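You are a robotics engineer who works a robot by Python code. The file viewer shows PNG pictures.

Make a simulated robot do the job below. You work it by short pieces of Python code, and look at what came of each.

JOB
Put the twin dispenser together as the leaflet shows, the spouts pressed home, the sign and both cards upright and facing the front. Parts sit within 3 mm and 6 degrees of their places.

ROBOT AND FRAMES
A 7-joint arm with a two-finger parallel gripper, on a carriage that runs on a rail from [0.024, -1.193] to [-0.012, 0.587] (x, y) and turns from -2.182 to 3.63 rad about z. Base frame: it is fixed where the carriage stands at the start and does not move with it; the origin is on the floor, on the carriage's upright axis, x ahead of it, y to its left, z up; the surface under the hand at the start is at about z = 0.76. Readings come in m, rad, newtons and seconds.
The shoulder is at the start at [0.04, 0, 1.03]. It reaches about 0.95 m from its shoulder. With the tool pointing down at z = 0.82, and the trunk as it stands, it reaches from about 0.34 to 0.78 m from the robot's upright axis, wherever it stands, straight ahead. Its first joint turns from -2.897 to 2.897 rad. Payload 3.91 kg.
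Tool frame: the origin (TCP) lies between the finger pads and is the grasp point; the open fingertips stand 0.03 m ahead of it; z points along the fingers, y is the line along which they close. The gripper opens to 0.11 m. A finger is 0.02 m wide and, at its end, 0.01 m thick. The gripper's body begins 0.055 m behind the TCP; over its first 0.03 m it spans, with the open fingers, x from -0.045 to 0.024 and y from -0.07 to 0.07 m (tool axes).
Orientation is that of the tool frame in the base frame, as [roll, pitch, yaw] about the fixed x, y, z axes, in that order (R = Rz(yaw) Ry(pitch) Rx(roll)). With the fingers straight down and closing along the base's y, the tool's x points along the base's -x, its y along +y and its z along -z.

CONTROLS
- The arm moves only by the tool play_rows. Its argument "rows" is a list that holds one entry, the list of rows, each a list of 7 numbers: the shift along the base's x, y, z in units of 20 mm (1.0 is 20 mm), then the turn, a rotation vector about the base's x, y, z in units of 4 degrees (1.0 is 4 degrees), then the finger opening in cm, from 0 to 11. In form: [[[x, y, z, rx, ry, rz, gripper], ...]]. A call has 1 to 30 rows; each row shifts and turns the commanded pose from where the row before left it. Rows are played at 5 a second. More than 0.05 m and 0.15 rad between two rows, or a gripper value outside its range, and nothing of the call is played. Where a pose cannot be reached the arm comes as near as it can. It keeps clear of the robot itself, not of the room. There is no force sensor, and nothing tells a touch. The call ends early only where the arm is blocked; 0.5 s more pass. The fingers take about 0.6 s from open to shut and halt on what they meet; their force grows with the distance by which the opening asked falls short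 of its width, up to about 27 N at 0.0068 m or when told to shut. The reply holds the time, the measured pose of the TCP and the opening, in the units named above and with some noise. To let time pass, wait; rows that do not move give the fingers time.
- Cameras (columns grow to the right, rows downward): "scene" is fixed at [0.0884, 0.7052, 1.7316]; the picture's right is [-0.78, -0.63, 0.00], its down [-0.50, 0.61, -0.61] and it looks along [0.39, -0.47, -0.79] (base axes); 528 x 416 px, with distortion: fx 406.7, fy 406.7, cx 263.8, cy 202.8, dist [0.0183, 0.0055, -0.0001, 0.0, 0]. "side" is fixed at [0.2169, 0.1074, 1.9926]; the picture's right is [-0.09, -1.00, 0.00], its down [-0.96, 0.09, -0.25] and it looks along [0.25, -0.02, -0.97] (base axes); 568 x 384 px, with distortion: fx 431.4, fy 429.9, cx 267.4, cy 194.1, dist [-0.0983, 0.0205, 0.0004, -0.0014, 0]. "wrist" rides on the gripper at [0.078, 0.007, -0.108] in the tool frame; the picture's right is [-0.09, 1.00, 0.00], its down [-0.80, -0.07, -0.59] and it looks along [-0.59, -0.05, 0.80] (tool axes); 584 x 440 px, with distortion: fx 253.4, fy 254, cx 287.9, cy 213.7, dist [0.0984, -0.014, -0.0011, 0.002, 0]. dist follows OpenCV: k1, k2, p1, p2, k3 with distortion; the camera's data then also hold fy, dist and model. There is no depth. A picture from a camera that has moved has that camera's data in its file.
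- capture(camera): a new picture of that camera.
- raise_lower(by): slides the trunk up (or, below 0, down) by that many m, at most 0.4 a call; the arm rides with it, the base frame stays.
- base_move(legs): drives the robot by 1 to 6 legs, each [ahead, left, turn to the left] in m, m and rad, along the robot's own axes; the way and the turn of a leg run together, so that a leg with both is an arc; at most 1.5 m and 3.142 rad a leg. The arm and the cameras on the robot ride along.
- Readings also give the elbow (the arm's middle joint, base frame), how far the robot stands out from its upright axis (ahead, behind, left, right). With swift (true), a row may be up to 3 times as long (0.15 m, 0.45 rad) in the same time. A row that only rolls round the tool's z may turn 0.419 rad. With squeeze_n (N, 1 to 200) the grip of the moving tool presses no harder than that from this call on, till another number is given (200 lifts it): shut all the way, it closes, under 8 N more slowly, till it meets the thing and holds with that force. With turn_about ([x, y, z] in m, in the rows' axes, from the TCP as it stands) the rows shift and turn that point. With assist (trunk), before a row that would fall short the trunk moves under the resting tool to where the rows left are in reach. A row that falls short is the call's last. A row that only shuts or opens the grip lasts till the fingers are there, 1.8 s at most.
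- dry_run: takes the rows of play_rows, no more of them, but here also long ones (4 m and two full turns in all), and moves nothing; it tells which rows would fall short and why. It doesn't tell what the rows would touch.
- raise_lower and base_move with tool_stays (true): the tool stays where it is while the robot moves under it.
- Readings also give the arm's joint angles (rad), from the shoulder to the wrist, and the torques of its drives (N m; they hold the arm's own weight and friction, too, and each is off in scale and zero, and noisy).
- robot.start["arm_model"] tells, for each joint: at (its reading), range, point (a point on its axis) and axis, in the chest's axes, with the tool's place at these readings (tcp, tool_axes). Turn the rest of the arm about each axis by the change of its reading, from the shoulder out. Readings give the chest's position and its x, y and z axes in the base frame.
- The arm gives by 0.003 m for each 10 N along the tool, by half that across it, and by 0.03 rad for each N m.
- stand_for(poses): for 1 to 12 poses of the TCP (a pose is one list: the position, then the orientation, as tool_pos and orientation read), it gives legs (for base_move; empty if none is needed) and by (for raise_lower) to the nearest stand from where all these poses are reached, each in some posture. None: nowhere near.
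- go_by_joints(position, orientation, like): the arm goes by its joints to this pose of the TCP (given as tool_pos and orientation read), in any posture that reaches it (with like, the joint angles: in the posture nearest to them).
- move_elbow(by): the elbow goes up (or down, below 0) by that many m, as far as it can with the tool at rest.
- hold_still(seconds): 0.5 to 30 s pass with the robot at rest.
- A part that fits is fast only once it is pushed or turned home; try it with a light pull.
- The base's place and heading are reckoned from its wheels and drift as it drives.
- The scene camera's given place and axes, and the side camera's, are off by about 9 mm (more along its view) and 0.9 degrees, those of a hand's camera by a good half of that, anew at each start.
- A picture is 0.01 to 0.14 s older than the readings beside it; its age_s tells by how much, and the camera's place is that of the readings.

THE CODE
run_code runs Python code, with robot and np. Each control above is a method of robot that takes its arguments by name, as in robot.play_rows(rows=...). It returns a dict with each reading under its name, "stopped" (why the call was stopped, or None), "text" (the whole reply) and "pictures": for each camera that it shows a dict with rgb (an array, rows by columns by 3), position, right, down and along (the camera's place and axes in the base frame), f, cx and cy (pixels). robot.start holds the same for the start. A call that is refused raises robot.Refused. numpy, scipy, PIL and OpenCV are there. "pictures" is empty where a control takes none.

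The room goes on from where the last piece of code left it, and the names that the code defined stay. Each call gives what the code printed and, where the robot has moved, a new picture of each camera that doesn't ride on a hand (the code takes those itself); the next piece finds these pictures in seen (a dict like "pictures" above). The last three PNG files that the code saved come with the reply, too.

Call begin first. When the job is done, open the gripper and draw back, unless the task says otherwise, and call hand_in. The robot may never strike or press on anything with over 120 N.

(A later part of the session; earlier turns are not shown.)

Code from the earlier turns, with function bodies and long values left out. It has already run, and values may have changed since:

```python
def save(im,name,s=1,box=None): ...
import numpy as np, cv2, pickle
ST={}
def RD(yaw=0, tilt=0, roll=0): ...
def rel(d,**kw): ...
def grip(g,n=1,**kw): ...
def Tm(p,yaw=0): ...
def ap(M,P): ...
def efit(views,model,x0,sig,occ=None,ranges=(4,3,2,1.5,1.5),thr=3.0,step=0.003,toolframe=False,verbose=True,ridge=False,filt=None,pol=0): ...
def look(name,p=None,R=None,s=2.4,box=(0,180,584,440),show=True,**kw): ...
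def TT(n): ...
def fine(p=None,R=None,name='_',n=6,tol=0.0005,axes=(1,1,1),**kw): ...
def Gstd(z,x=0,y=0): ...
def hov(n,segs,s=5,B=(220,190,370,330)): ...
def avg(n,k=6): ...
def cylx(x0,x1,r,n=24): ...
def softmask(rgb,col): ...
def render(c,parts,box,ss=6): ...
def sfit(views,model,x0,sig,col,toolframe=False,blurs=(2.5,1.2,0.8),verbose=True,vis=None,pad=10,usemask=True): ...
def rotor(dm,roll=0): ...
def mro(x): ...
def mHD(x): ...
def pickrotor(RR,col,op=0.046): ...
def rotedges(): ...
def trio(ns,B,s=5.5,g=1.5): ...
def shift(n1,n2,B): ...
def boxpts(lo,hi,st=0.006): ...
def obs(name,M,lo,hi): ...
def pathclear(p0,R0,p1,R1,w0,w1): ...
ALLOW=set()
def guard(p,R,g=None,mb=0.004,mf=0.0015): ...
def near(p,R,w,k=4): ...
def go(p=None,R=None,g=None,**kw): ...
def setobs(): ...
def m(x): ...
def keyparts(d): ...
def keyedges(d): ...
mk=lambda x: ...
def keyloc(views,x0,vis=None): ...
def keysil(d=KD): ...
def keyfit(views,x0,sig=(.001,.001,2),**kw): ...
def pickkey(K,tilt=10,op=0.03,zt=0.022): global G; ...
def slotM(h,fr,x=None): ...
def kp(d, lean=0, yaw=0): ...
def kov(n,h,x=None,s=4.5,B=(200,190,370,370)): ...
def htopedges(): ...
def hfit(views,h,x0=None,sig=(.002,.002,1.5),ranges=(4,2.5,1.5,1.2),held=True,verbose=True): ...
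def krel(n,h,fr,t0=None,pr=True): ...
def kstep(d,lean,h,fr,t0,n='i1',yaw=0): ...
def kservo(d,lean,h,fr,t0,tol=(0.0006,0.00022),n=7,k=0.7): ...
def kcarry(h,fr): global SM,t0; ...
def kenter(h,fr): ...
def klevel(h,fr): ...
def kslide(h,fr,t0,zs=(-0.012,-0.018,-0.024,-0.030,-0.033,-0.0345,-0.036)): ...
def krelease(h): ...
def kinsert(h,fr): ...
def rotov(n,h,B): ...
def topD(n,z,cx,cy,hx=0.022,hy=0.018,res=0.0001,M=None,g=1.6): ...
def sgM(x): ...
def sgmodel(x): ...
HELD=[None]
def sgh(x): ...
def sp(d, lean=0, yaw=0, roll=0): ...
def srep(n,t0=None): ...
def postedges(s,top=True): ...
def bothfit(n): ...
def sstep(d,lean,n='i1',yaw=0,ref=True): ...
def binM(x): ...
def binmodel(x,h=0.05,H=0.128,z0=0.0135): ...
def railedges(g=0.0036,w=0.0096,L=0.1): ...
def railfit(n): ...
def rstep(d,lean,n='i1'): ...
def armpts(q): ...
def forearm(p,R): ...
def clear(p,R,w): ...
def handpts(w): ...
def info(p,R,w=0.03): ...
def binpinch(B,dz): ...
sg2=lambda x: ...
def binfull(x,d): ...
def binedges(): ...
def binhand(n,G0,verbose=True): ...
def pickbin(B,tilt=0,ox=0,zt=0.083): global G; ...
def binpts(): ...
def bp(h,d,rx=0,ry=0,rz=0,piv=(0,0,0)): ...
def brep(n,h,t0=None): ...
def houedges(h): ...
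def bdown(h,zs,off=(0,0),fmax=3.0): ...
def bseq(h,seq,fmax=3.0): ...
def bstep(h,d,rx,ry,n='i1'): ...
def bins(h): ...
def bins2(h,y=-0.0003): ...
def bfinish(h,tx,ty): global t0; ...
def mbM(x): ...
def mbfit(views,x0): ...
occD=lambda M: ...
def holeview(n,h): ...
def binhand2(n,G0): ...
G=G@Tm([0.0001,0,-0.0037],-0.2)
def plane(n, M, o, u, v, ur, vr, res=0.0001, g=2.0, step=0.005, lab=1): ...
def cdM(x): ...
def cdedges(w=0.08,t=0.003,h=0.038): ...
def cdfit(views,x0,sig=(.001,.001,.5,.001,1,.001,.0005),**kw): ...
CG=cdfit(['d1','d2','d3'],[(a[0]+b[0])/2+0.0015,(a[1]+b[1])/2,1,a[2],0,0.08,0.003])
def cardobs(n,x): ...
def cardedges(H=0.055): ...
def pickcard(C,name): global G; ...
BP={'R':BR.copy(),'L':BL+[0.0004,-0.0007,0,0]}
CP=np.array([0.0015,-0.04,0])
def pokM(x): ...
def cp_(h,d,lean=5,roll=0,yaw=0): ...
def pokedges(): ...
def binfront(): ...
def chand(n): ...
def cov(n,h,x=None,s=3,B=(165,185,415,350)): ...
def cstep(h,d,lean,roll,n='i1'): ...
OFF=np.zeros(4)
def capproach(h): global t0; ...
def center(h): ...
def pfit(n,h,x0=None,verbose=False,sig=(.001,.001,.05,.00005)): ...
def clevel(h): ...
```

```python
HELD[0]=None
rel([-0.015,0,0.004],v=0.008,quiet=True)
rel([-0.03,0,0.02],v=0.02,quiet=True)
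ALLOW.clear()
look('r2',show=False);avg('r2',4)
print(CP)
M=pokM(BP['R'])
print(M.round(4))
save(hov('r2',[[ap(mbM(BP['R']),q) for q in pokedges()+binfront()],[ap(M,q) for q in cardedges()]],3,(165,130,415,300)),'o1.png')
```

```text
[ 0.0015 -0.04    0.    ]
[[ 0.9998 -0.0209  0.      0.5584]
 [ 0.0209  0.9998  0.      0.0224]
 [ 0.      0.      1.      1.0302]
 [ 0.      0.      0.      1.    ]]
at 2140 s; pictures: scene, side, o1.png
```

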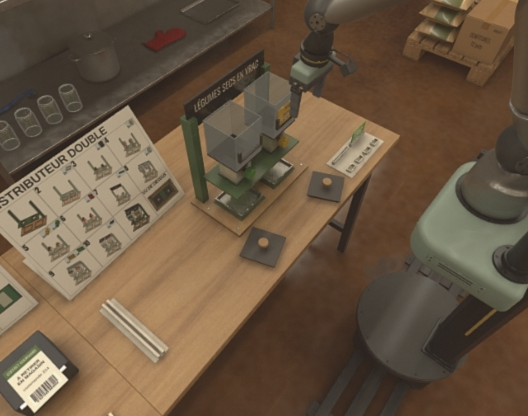

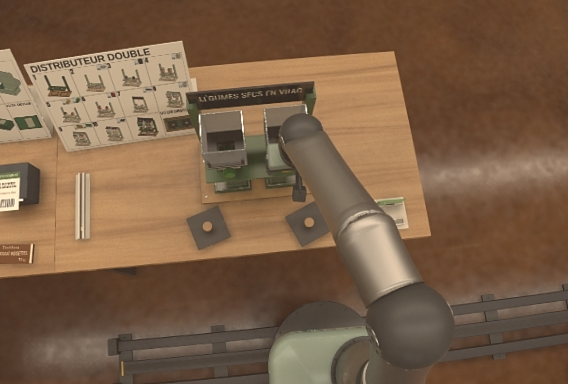

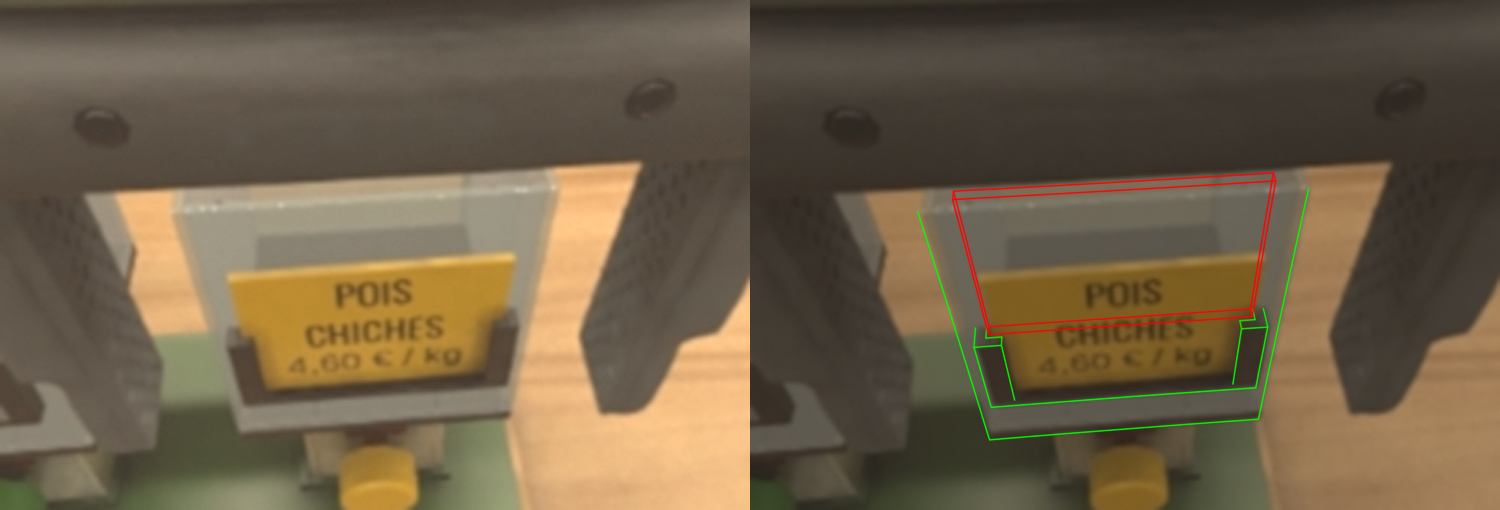

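```python
M=pokM(BP['R'])@Tm([-0.0005,0,-0.0305])
save(hov('r2',[[ap(M,q) for q in cardedges()]],4,(215,185,375,290)),'o1.png')
go([0.47,-0.02,1.08],RD(1),quiet=True,v=0.05)
go([0.45,-0.275,0.98],RD(1),quiet=True,v=0.08)
go([0.45,-0.275,0.90],RD(1),quiet=True,v=0.05)
look('c0',show=False)
print(ST['q'].round(2),CG)
save(hov('c0',[[ap(cdM([CG[0],CG[1],CG[2],0.8201,0]),s) for s in cdedges(0.0798,0.003,0.034)]],3,(165,185,415,350)),'o2.png')
```

```text
Traceback (most recent call last):
  File "code201", line 5, in <module>
    go([0.45,-0.275,0.98],RD(1),quiet=True,v=0.08)
    ~~^^^^^^^^^^^^^^^^^^^^^^^^^^^^^^^^^^^^^^^^^^^^
Refused: row 1 steps farther than a row can; nothing moved
at 2141 s; pictures: scene, side, o1.png
```

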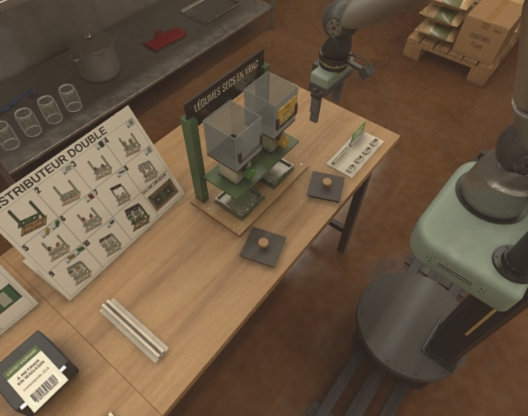

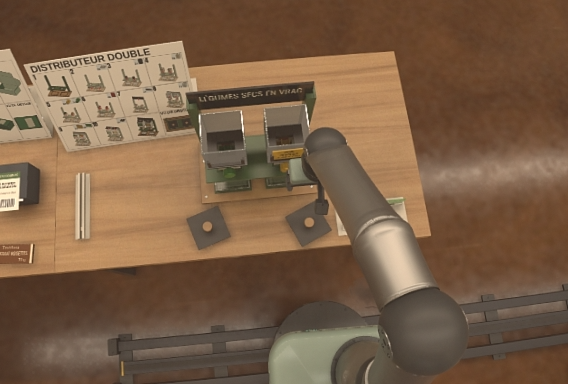

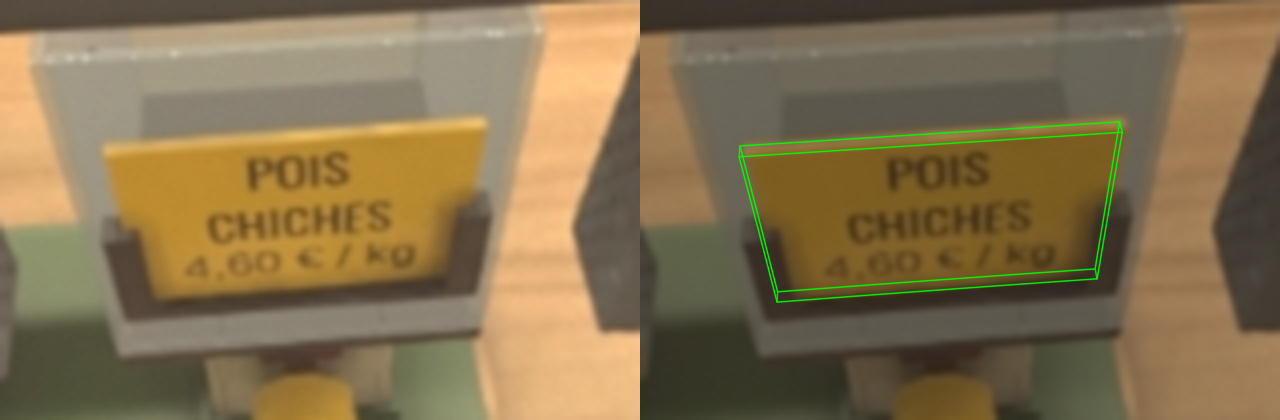

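```python
go([0.45,-0.275,0.98],RD(1),quiet=True,v=0.035)
go([0.45,-0.275,0.90],RD(1),quiet=True,v=0.025)
look('c0',show=False);avg('c0',3)
print(ST['q'].round(2),CG)
save(hov('c0',[[ap(cdM([CG[0],CG[1],CG[2],0.8201,0]),s) for s in cdedges(0.0798,0.003,0.034)]],3,(165,165,415,330)),'o2.png')
```

```text
[ 0.22  0.63 -0.18  2.08  0.25  0.44 -0.62] [ 0.4712 -0.2755  1.1605  0.8197 -0.3492  0.0798  0.003 ]
at 2146 s; pictures: scene, side, o2.png
```

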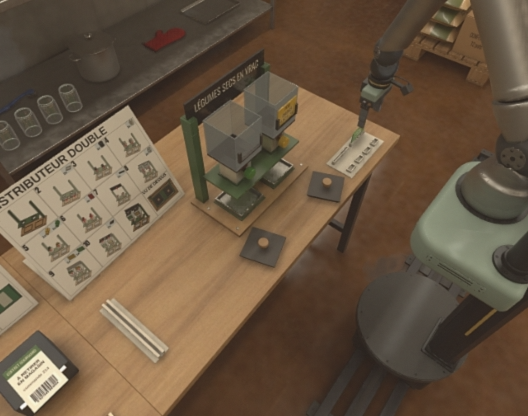

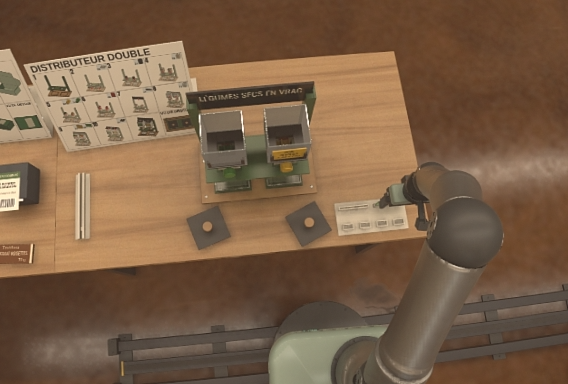

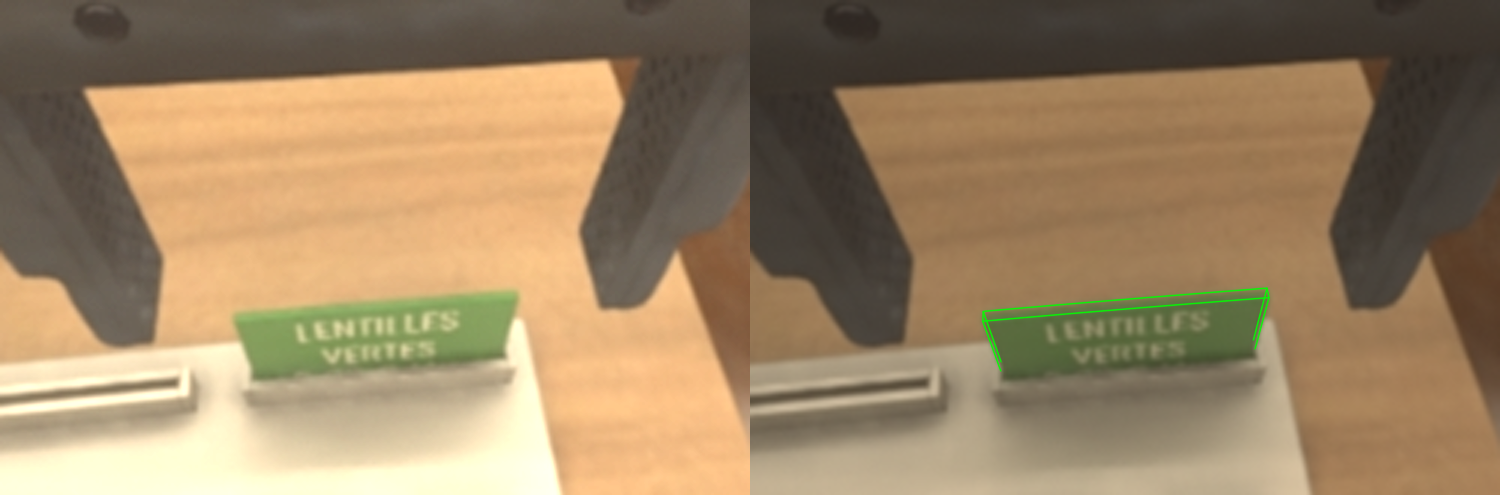

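```python
pickcard(CG,'cardG')
print(G.round(4),ST['w'])
```

```text
[ 0.21  0.67 -0.17  2.04  0.25  0.45 -0.61]
fine g1 [ 0.4644 -0.2746  0.8576] off mm [-0.3  1.   0.5] deg [ 0.06 -0.12  0.27] it 2 w 0.0914
fine g2 [ 0.4645 -0.2752  0.8296] off mm [-0.1  0.4 -0.5] deg [ 0.07 -0.1   0.28] it 0 w 0.0914
card top in tool [-5.21 -0.15  6.62] lean 0.1 yaw 0.1
card top in tool [-6.17 -0.24  6.66] lean 0.15 yaw -0.07
grip -> 0.0794
 at [ 0.4635 -0.2755  0.8299] off mm [-0.5  0.1 -0.2] deg [ 0.04 -0.13  0.22] w 0.0793 tau [ -0.17 -19.61  -1.34  -3.4    0.06   0.03   0.03]
[[-1.      0.      0.     -0.0062]
 [ 0.      1.      0.      0.0001]
 [ 0.      0.     -1.      0.0617]
 [ 0.      0.      0.      1.    ]] 0.0793
at 2160 s; pictures: scene, side, o1.png
```

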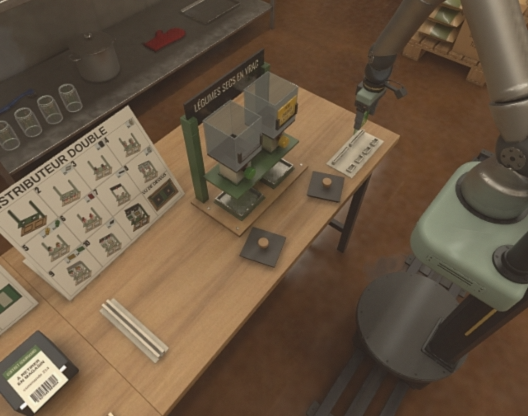

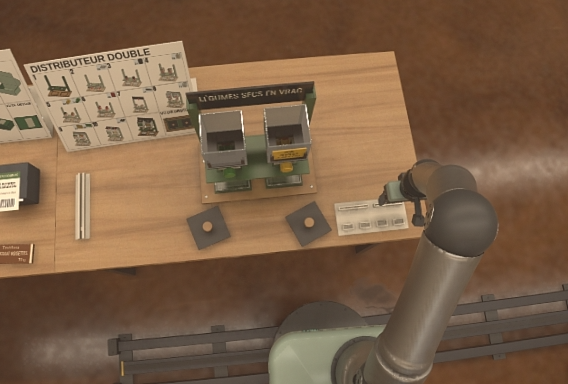

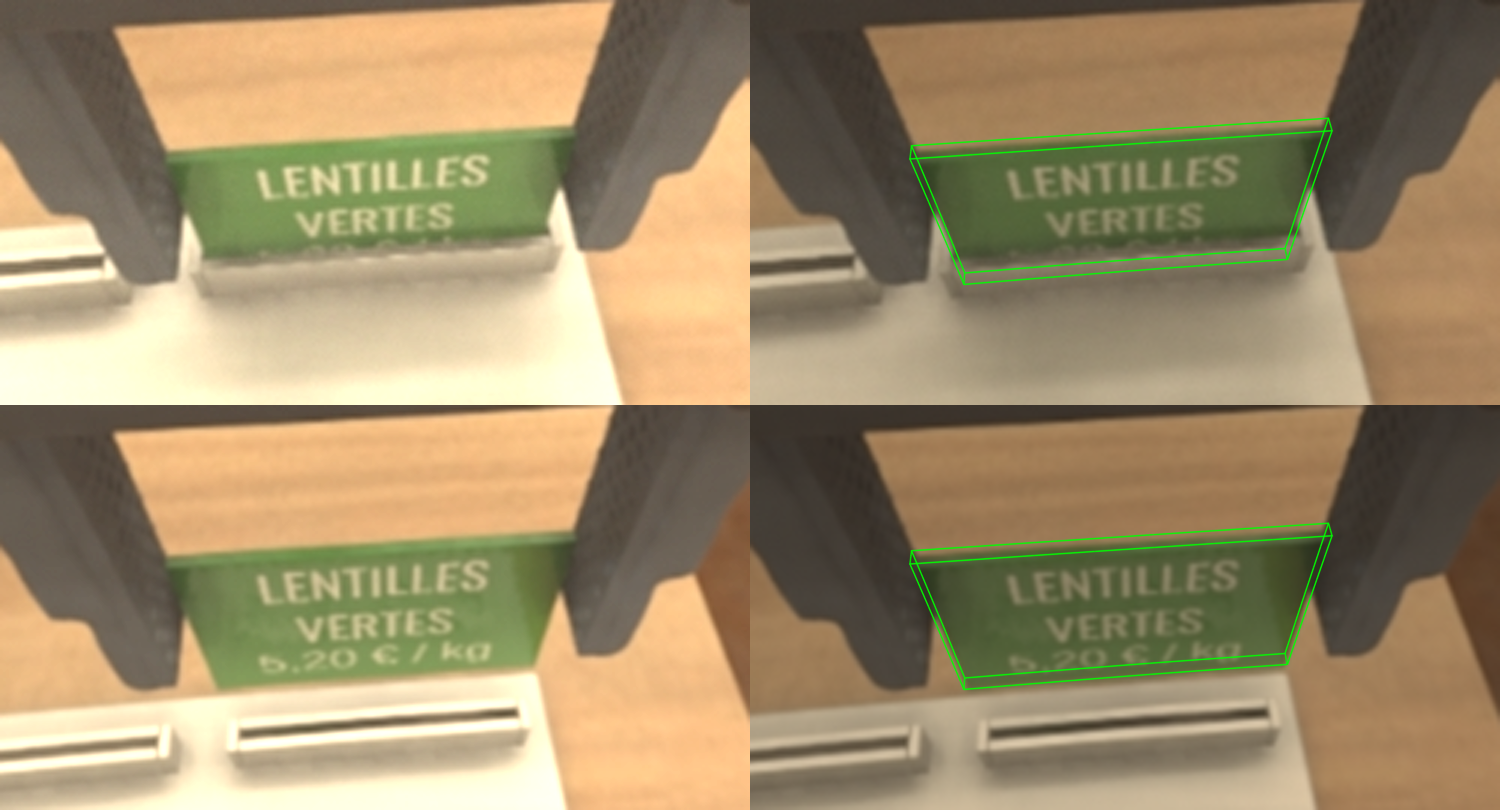

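```python
save(np.vstack([hov(n,[[ap(TT(n)@G,s) for s in cardedges()]],4,(200,210,380,295)) for n in('g2','g3','g4','r0')]),'o1.png')
```

```text
at 2160 s; pictures: o1.png
```

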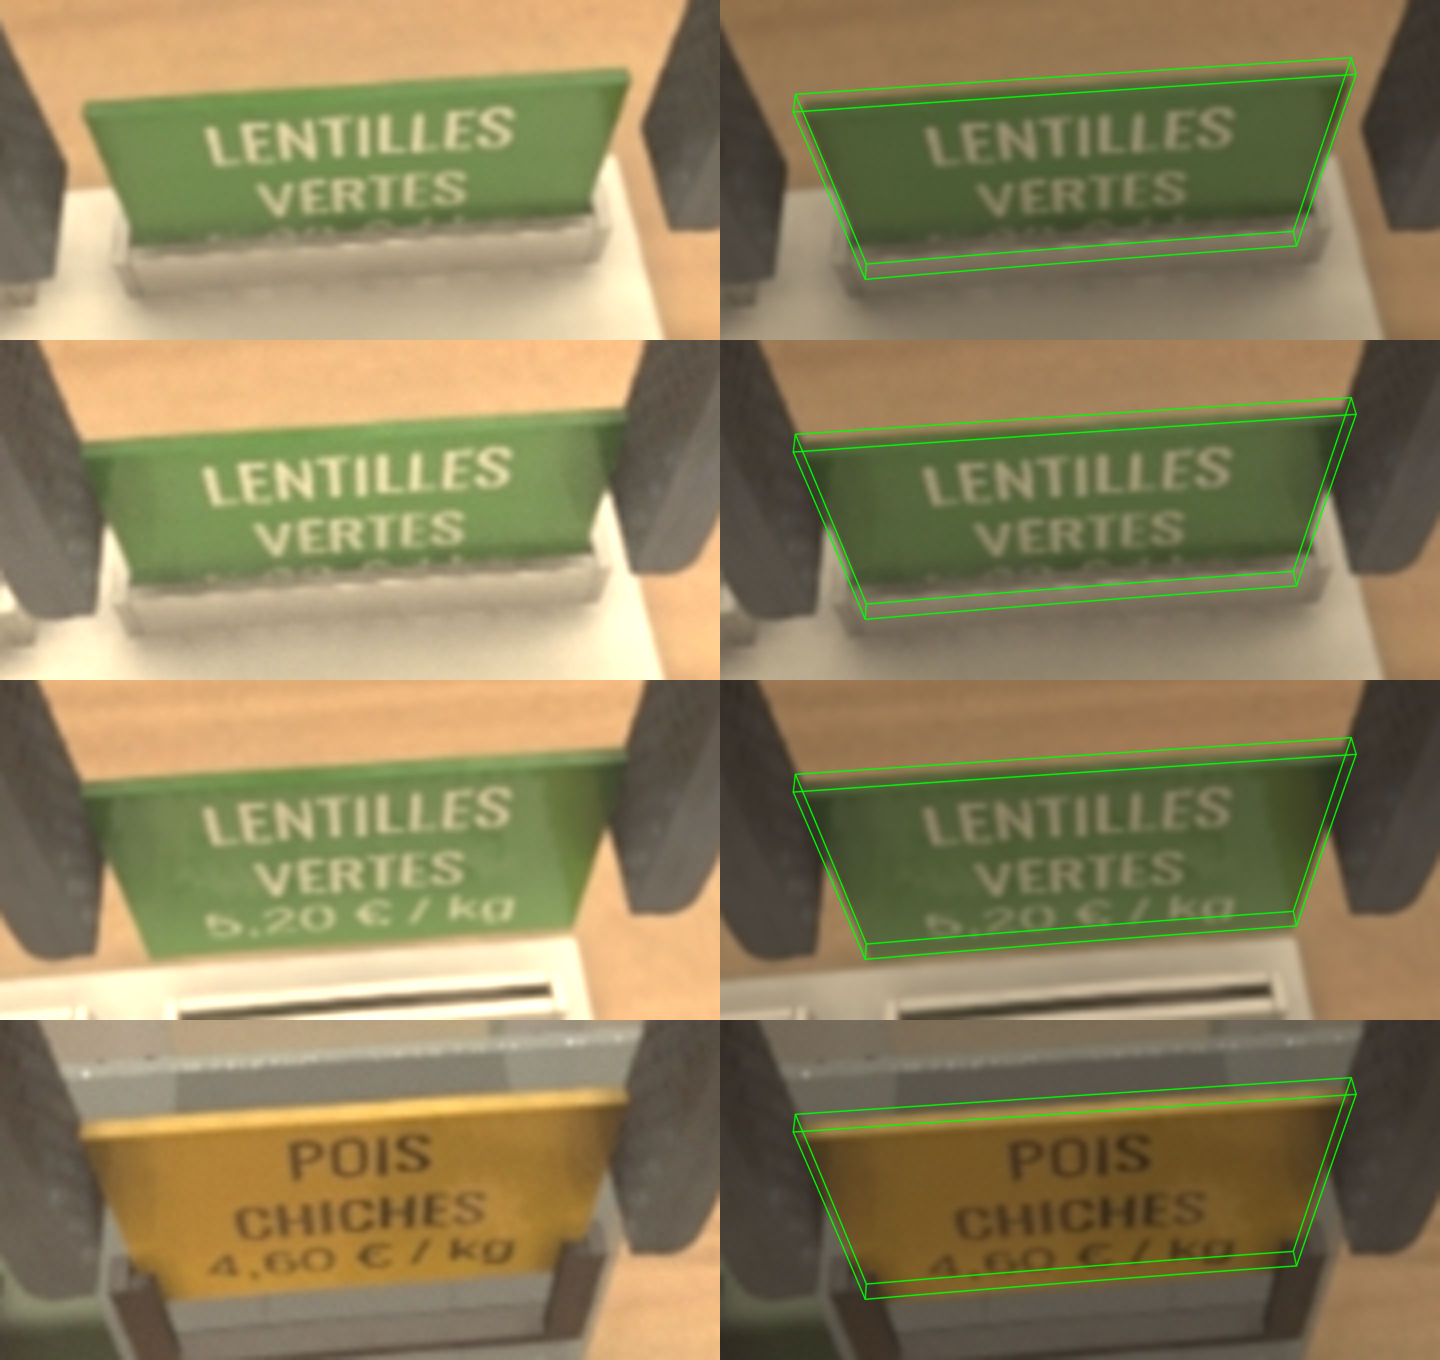

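```python
HELD[0]=ap(G,boxpts([-0.0015,-0.04,0],[0.0015,0.04,0.055],0.006))
go([0.46,-0.27,1.0],RD(1),quiet=True,v=0.025)
p,R=cp_('L',[-0.07,0,0.025])
print(p)
go([0.46,-0.05,1.09],RD(1),quiet=True,v=0.025)
go(p,R,quiet=True,v=0.025)
go(*cp_('L',[-0.04,0,0.025]),quiet=True,v=0.015)
fine(*cp_('L',[-0.012,0,0.015]),'i0',v=0.008)
avg('i0',4)
print(BP['L'],ST['q'].round(2))
x=pfit('i0','L',verbose=True,sig=(.001,.001,.5,.0003));print(x)
save(cov('i0','L',x),'o1.png')
```

```text
[0.4732 0.1708 1.1164]
fine i0 [0.5316 0.1718 1.1065] off mm [0.4 0.1 0.2] deg [ 0.13 -0.3  -0.18] it 1 w 0.0793
[-0.0002  0.0738 -0.1787  0.9516] [-0.6   0.49 -0.06  1.56 -0.02  1.    0.53]
fit [ 0.0004  0.0745 -0.0734  0.9506] n [300] med px 0.14
[ 0.0004  0.0745 -0.0734  0.9506]
at 2169 s; pictures: scene, side, o1.png
```

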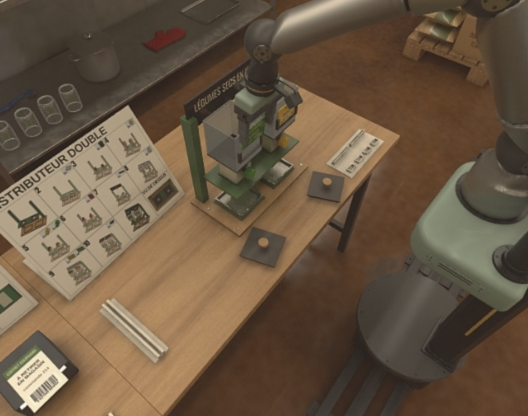

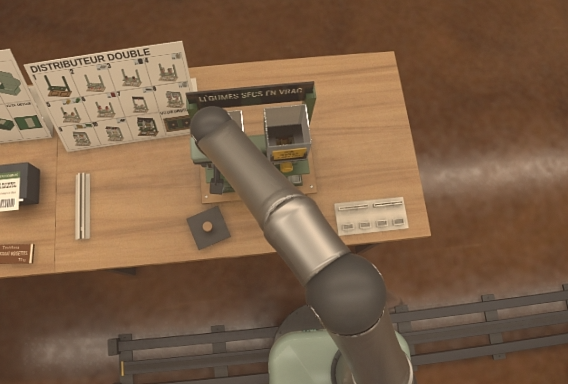

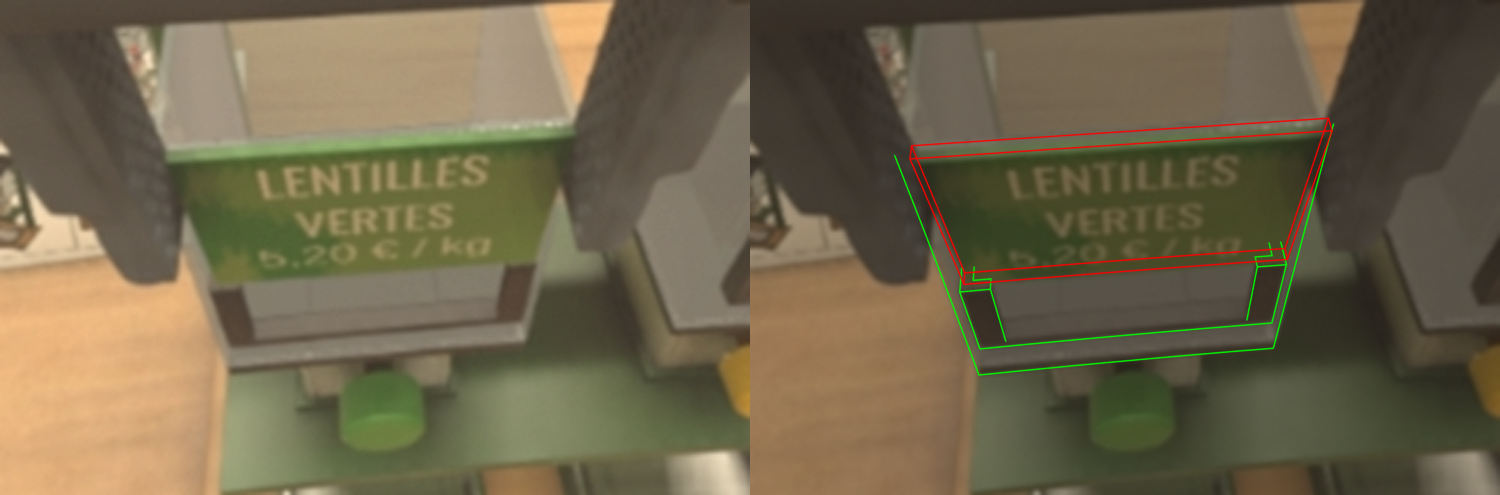

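```python
x0=np.array([0.0002,0.0745,-0.1,0.9512])
x=pfit('i0','L',x0=x0,verbose=True,sig=(.001,.001,.5,.00005));print(x)
BP['L']=x
ALLOW.update({'f:binL','f:pokL','h:binL','h:pokL'})
OFF=np.zeros(4); t0=ST['tau'].copy()
capproach('L');print(OFF)
```

```text
fit [ 0.0002  0.0746 -0.0251  0.9511] n [297] med px 0.13
[ 0.0002  0.0746 -0.0251  0.9511]
R [-5.1  0.1 12. ] L [-6.  -0.1 17.4] [ 3.91 -5.1   0.28] bin [-0.2   0.22 -0.02] W [-0.4 -0.5  0.6]
R [-1.6  1.3  7.3] L [-2.5  1.1 12.8] [ 3.93 -5.1   0.31] bin [-0.11  0.26 -0.06] W [ 0.1 -0.1  0.1]
R [-1.9  1.4  6.9] L [-2.7  1.2 12.3] [ 3.92 -5.1   0.27] bin [-0.69 -0.03 -0.03] W [-0.1 -0.3  0.1]
R [-0.9  1.4  3.5] L [-1.7  1.2  8.9] [ 3.95 -5.09  0.21] bin [-0.28 -0.41  0.01] W [ 0.6  0.8 -0. ]
R [-1.2  1.5  3. ] L [-1.9  1.3  8.5] [ 3.93 -5.07  0.17] bin [ 0.02 -0.22  0.05] W [-0.  -0.4  0.2]
R [-1.   0.8  3.8] L [-1.8  0.6  9.2] [ 3.89 -4.97  0.18] bin [0.46 0.04 0.02] W [-2.5 -1.4 -0.4]
R [-1.   0.7  3.7] L [-1.7  0.6  9.1] [ 3.89 -4.97  0.18] bin [0.43 0.11 0.02] W [-1.5 -0.6 -0.1]
R [-1.1  1.2  3.9] L [-1.8  1.   9.4] [ 3.95 -5.01  0.18] bin [ 0.85 -0.18  0.04] W [-1.1 -0.6  0.1]
R [-1.   1.9  3.7] L [-1.8  1.7  9.1] [ 3.91 -5.01  0.2 ] bin [1.44 0.39 0.04] W [-0.8 -1.  -0.2]
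R [-1.   1.2  2.5] L [-1.7  1.   7.9] [ 3.94 -5.    0.21] bin [ 2.26 -0.02  0.02] W [-1.  -0.7  0.2]
R [-1.   1.2  2.5] L [-1.7  1.   7.9] [ 3.93 -5.    0.21] bin [2.03 0.46 0.02] W [-0.9 -0.4  0.2]
[ 0.0013  0.0006 -0.0005  0.    ]
at 2181 s; pictures: scene, side, o1.png
```

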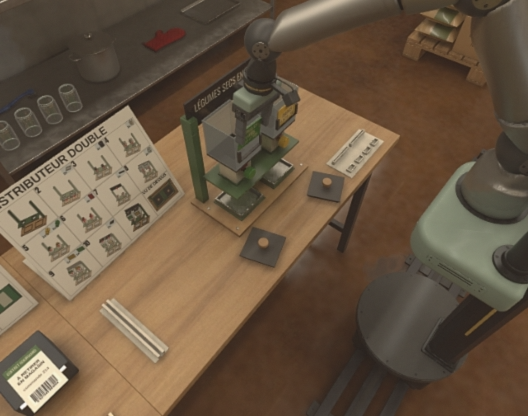

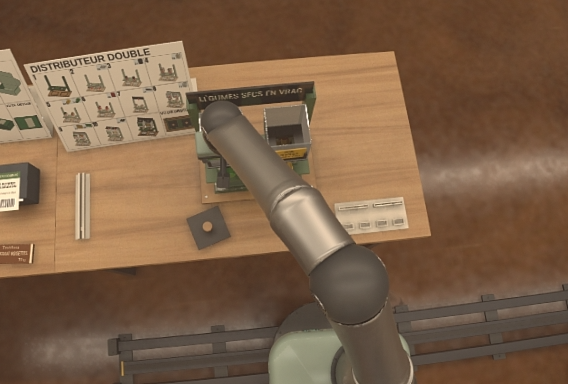

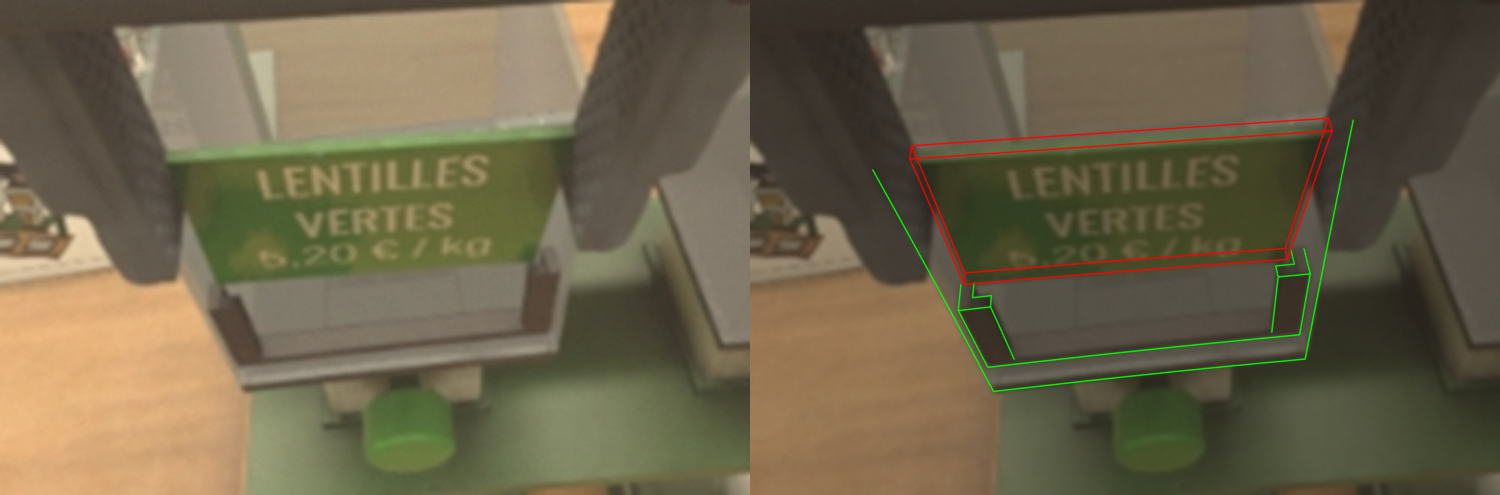

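```python
OFF[0]=0
c,W,x=cstep('L',[-0.0025,0.0015,0.004],5,4)
c,W,x=cstep('L',[-0.0025,0.0015,0.004],5,4)
save(cov('i1','L',x,4,(190,210,390,335)),'o1.png')
```

```text
R [-2.   1.3  3.4] L [-3.2  1.1  8.7] [ 3.81 -5.06  0.5 ] bin [ 0.34 -0.3  -0.22] W [ 0.1 -0.5  0.9]
R [-2.1  1.3  3.5] L [-3.3  1.1  8.9] [ 3.88 -5.12  0.46] bin [ 0.34  0.35 -0.15] W [-0.9 -1.4  0.3]
at 2183 s; pictures: scene, side, o1.png
```

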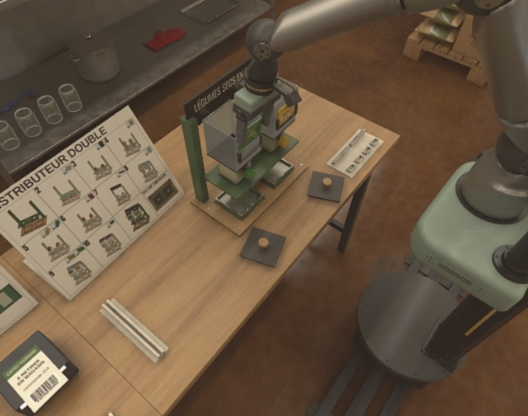

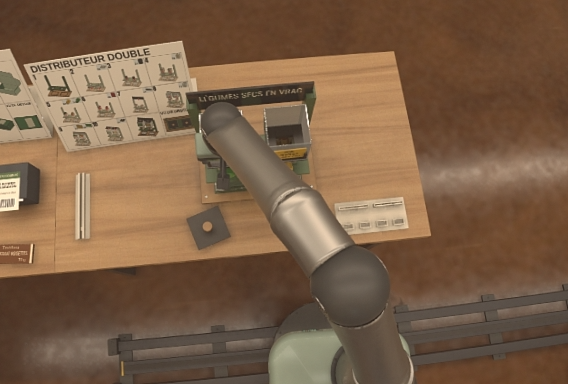

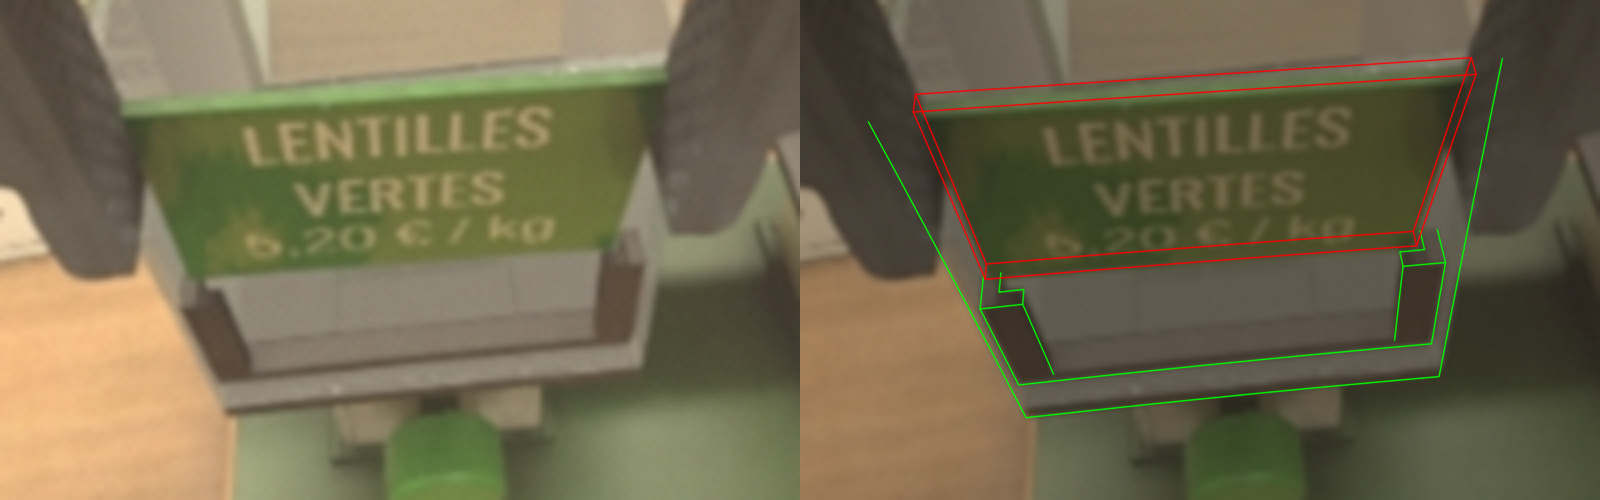

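```python
BP['L']=np.array([0.0005,0.0746,-0.15,0.9511])
OFF[:]=[0,0.0003,-0.0003,-0.15]
c,W,x=cstep('L',[-0.0025,0.0015,0.004],6.5,4)
t0=ST['tau'].copy()
for dx in(-0.0018,-0.0012,-0.0007,-0.0003):
    c,W,x=cstep('L',[dx,0.0015,0.003],6.5,4)
    if x[0]-BP['L'][0]>0.0006: break
save(cov('i1','L',x,4,(190,210,390,335)),'o1.png')
```

```text
R [-2.1  0.6  3.2] L [-3.   0.4  8.9] [ 4.1  -6.28  0.18] bin [-0.46  0.6  -0.27] W [-2.9 -2.7  0.5]
R [-1.5 -0.2  2.2] L [-2.3 -0.4  7.9] [ 4.11 -6.16  0.16] bin [-0.04 -0.44 -0.31] W [ 2.9  2.2 -0.2]
R [-1.2  1.   2.2] L [-1.6  0.8  7.9] [ 4.12 -6.13 -0.16] bin [ 0.72  0.23 -0.04] W [ 3.1  2.5 -0.2]
at 2186 s; pictures: scene, side, o1.png
```

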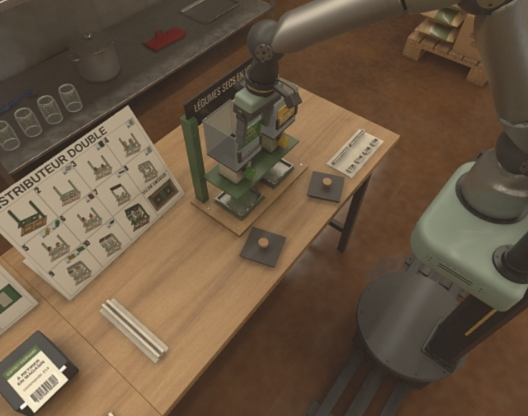

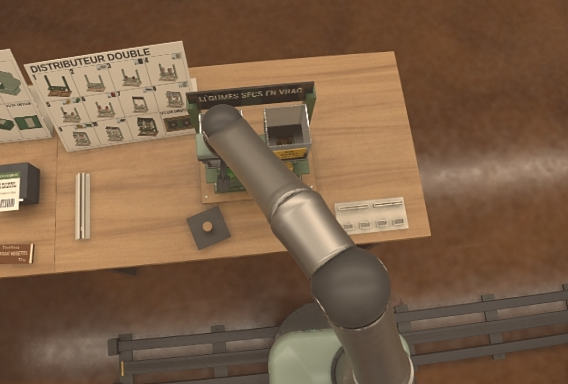

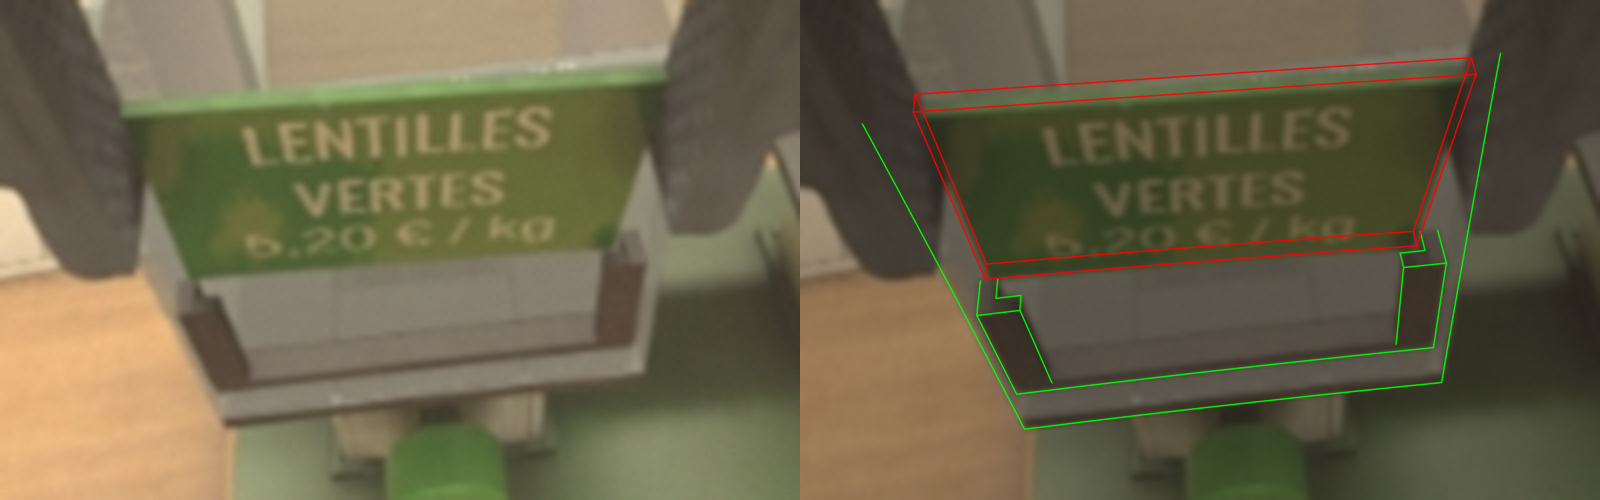

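```python
print(cardedges())
G=Gstd(0.0617,-0.0073,0.0001)
OFF[:]=[-0.0001,0.0003,-0.0003,-0.15]
t0=ST['tau'].copy()
for d in([-0.0002,0.0015,0.0015],[-0.0002,0.0014,0.0],[-0.0002,0.0012,-0.0015],[-0.0002,0.001,-0.003]):
    c,W,x=cstep('L',d,5.8,4)
    if W[2]>2 or c[0,2]-d[2]>0.002: print('contact');break
save(cov('i1','L',x,4,(190,210,390,335)),'o1.png')
```

```text
[array([[ 0.0015,  0.04  ,  0.055 ],
       [-0.0015,  0.04  ,  0.055 ],
       [-0.0015, -0.04  ,  0.055 ],
       [ 0.0015, -0.04  ,  0.055 ],
       [ 0.0015,  0.04  ,  0.055 ]]), array([[ 0.0015,  0.04  ,  0.    ],
       [-0.0015,  0.04  ,  0.    ],
       [-0.0015, -0.04  ,  0.    ],
       [ 0.0015, -0.04  ,  0.    ],
       [ 0.0015,  0.04  ,  0.    ]]), array([[0.0015, 0.04  , 0.055 ],
       [0.0015, 0.04  , 0.    ]]), array([[-0.0015,  0.04  ,  0.055 ],
       [-0.0015,  0.04  ,  0.    ]]), array([[-0.0015, -0.04  ,  0.055 ],
       [-0.0015, -0.04  ,  0.    ]]), array([[ 0.0015, -0.04  ,  0.055 ],
       [ 0.0015, -0.04  ,  0.    ]])]
R [-0.   0.3  0.1] L [-0.6  0.1  5.9] [ 4.18 -6.14 -0.07] bin [ 0.99 -0.78 -0.02] W [-2.3 -1.1 -0.3]
R [-0.1  0.8 -1.2] L [-0.6  0.6  4.5] [ 4.12 -6.14 -0.07] bin [ 1.81 -0.53 -0.02] W [-0.4 -0.1 -0.1]
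R [-0.1  0.5 -3.6] L [-1.1  0.3  2.1] [ 4.12 -5.64  0.31] bin [-0.09 -0.2  -0.39] W [2.7 0.6 1. ]
R [-0.1  0.6 -4.6] L [-0.9  0.4  1. ] [ 4.08 -5.75  0.16] bin [ 0.19 -0.15 -0.28] W [-0.3 -0.7 -0.1]
at 2191 s; pictures: scene, side, o1.png
```

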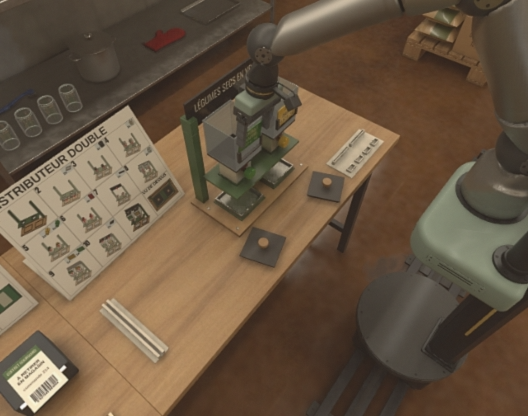

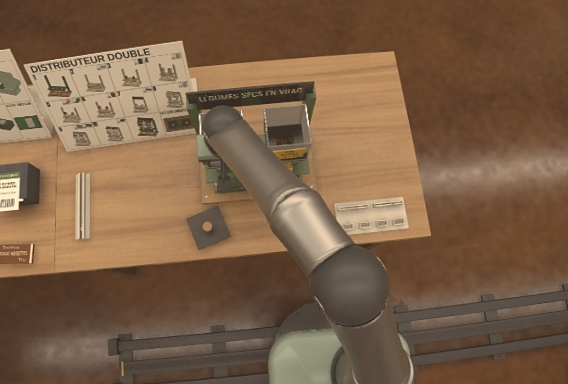

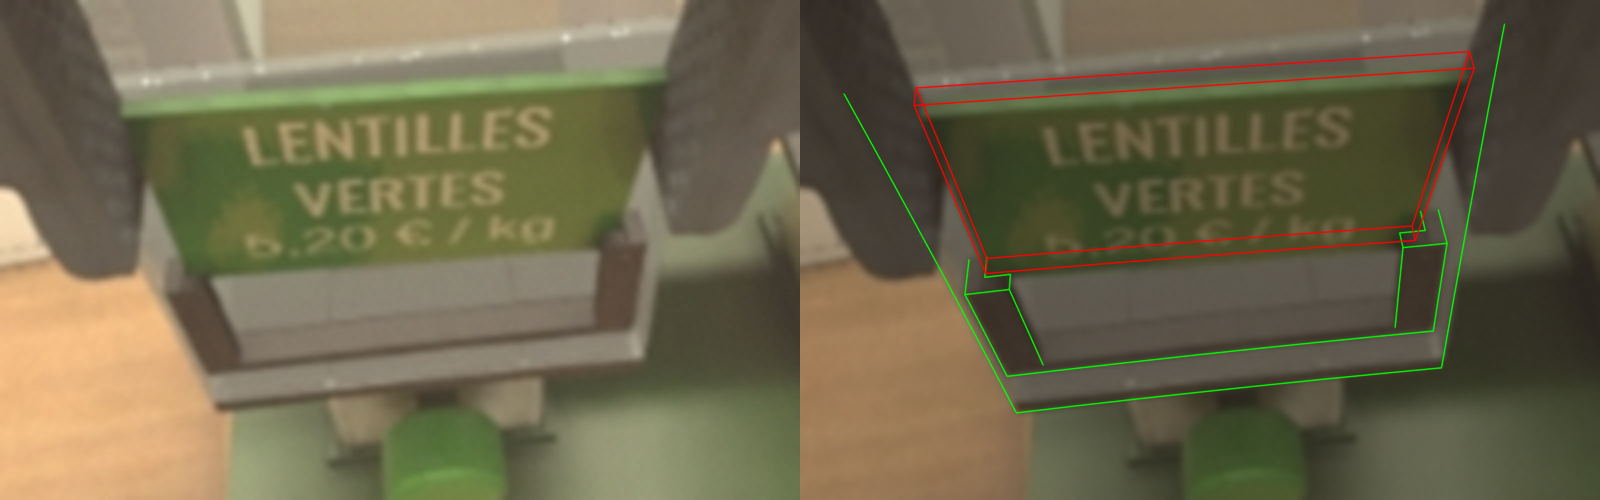

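```python
OFF[3]-=0.2; OFF[2]=0.0005
t0=ST['tau'].copy()
for d,le,ro in(([-0.0002,0.0005,-0.004],5.5,4),([-0.0002,0.0003,-0.004],5.3,3.8)):
    c,W,x=cstep('L',d,le,ro)
save(cov('i1','L',x,4,(190,210,390,335)),'o1.png')
```

```text
R [-0.2  0.6 -3.1] L [-0.7  0.4  2.5] [ 4.04 -5.7  -0.07] bin [ 1.68 -0.17 -0.04] W [-0.9  0.4  0.2]
R [ 0.1  0.4 -3.7] L [-0.4  0.2  1.5] [ 3.72 -5.39 -0.02] bin [ 1.34 -0.46 -0.09] W [ 1.2  0.9 -0.2]
at 2193 s; pictures: scene, side, o1.png
```

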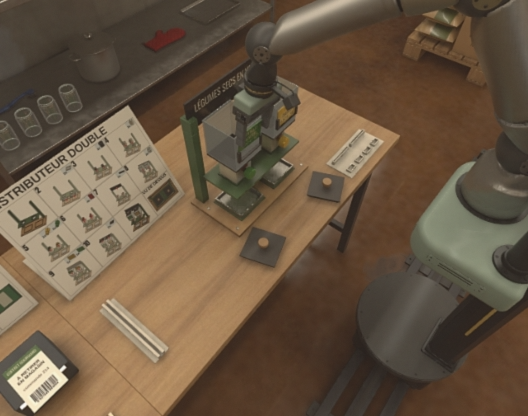

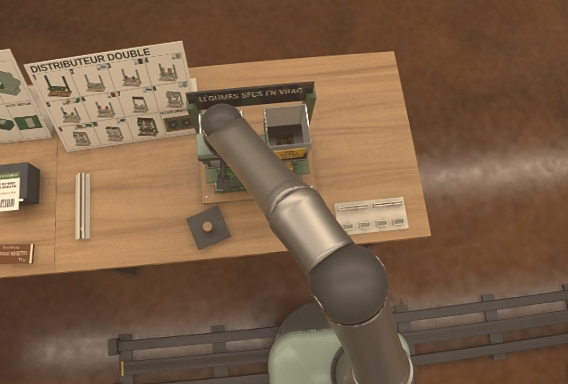

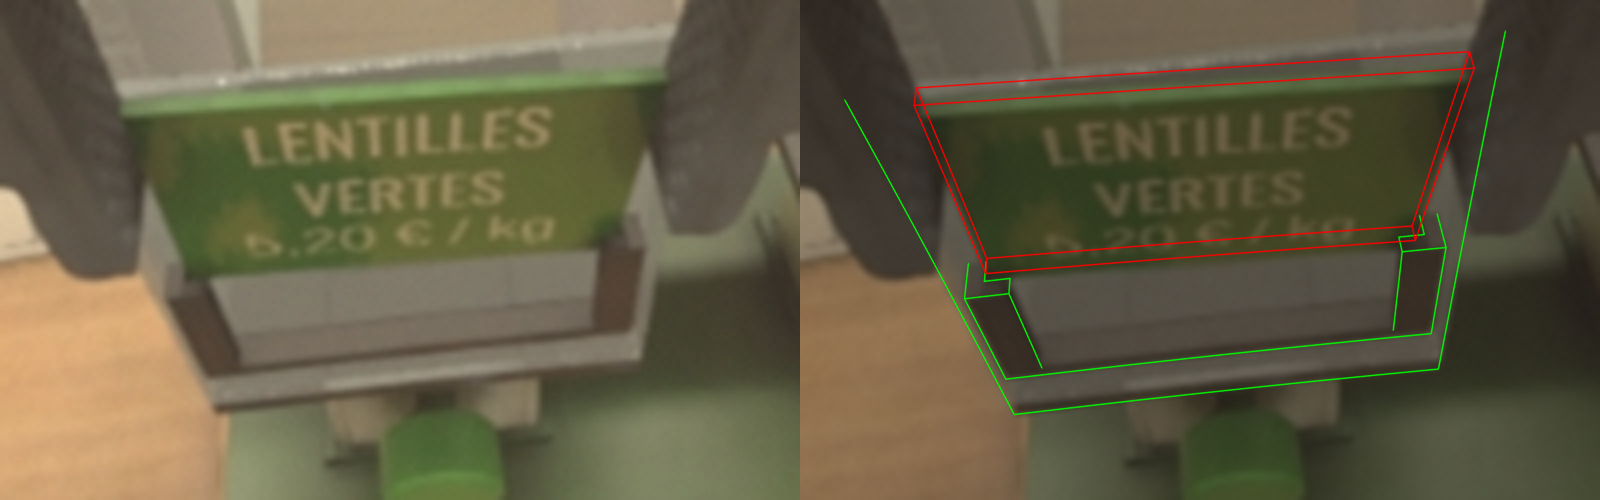

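```python
OFF[0]-=0.0004
t0=ST['tau'].copy()
print(clevel('L'))
```

```text
R [-0.4 -0.2 -3.7] L [-0.4 -0.3 -0.3] [ 2.42 -5.03 -0.24] bin [ 1.05 -0.23 -0.13] W [-1.6  0.  -0.2]
R [-0.6 -0.1 -3.6] L [-0.6 -0.1 -2.3] [ 0.98 -4.94 -0.08] bin [ 0.44 -0.3  -0.2 ] W [0.8 0.4 0.1]
R [ 0.  -0.1 -5.7] L [-0.  -0.1 -5.8] [-0.08 -4.41  0.05] bin [ 0.4  -0.15 -0.14] W [-1.6 -0.3 -0.6]
R [-0.3 -0.2 -9.1] L [-0.1 -0.2 -9. ] [ 0.07 -3.77 -0.14] bin [ 1.38 -1.06 -0.06] W [ 1.3  0.7 -1.1]
R [ -0.2  -0.2 -12.2] L [ -0.2  -0.2 -12.1] [ 0.05 -3.78 -0.02] bin [ 0.86 -0.42 -0.09] W [-0.2  0.4 -0.6]
True
at 2198 s; pictures: scene, side, o1.png
```

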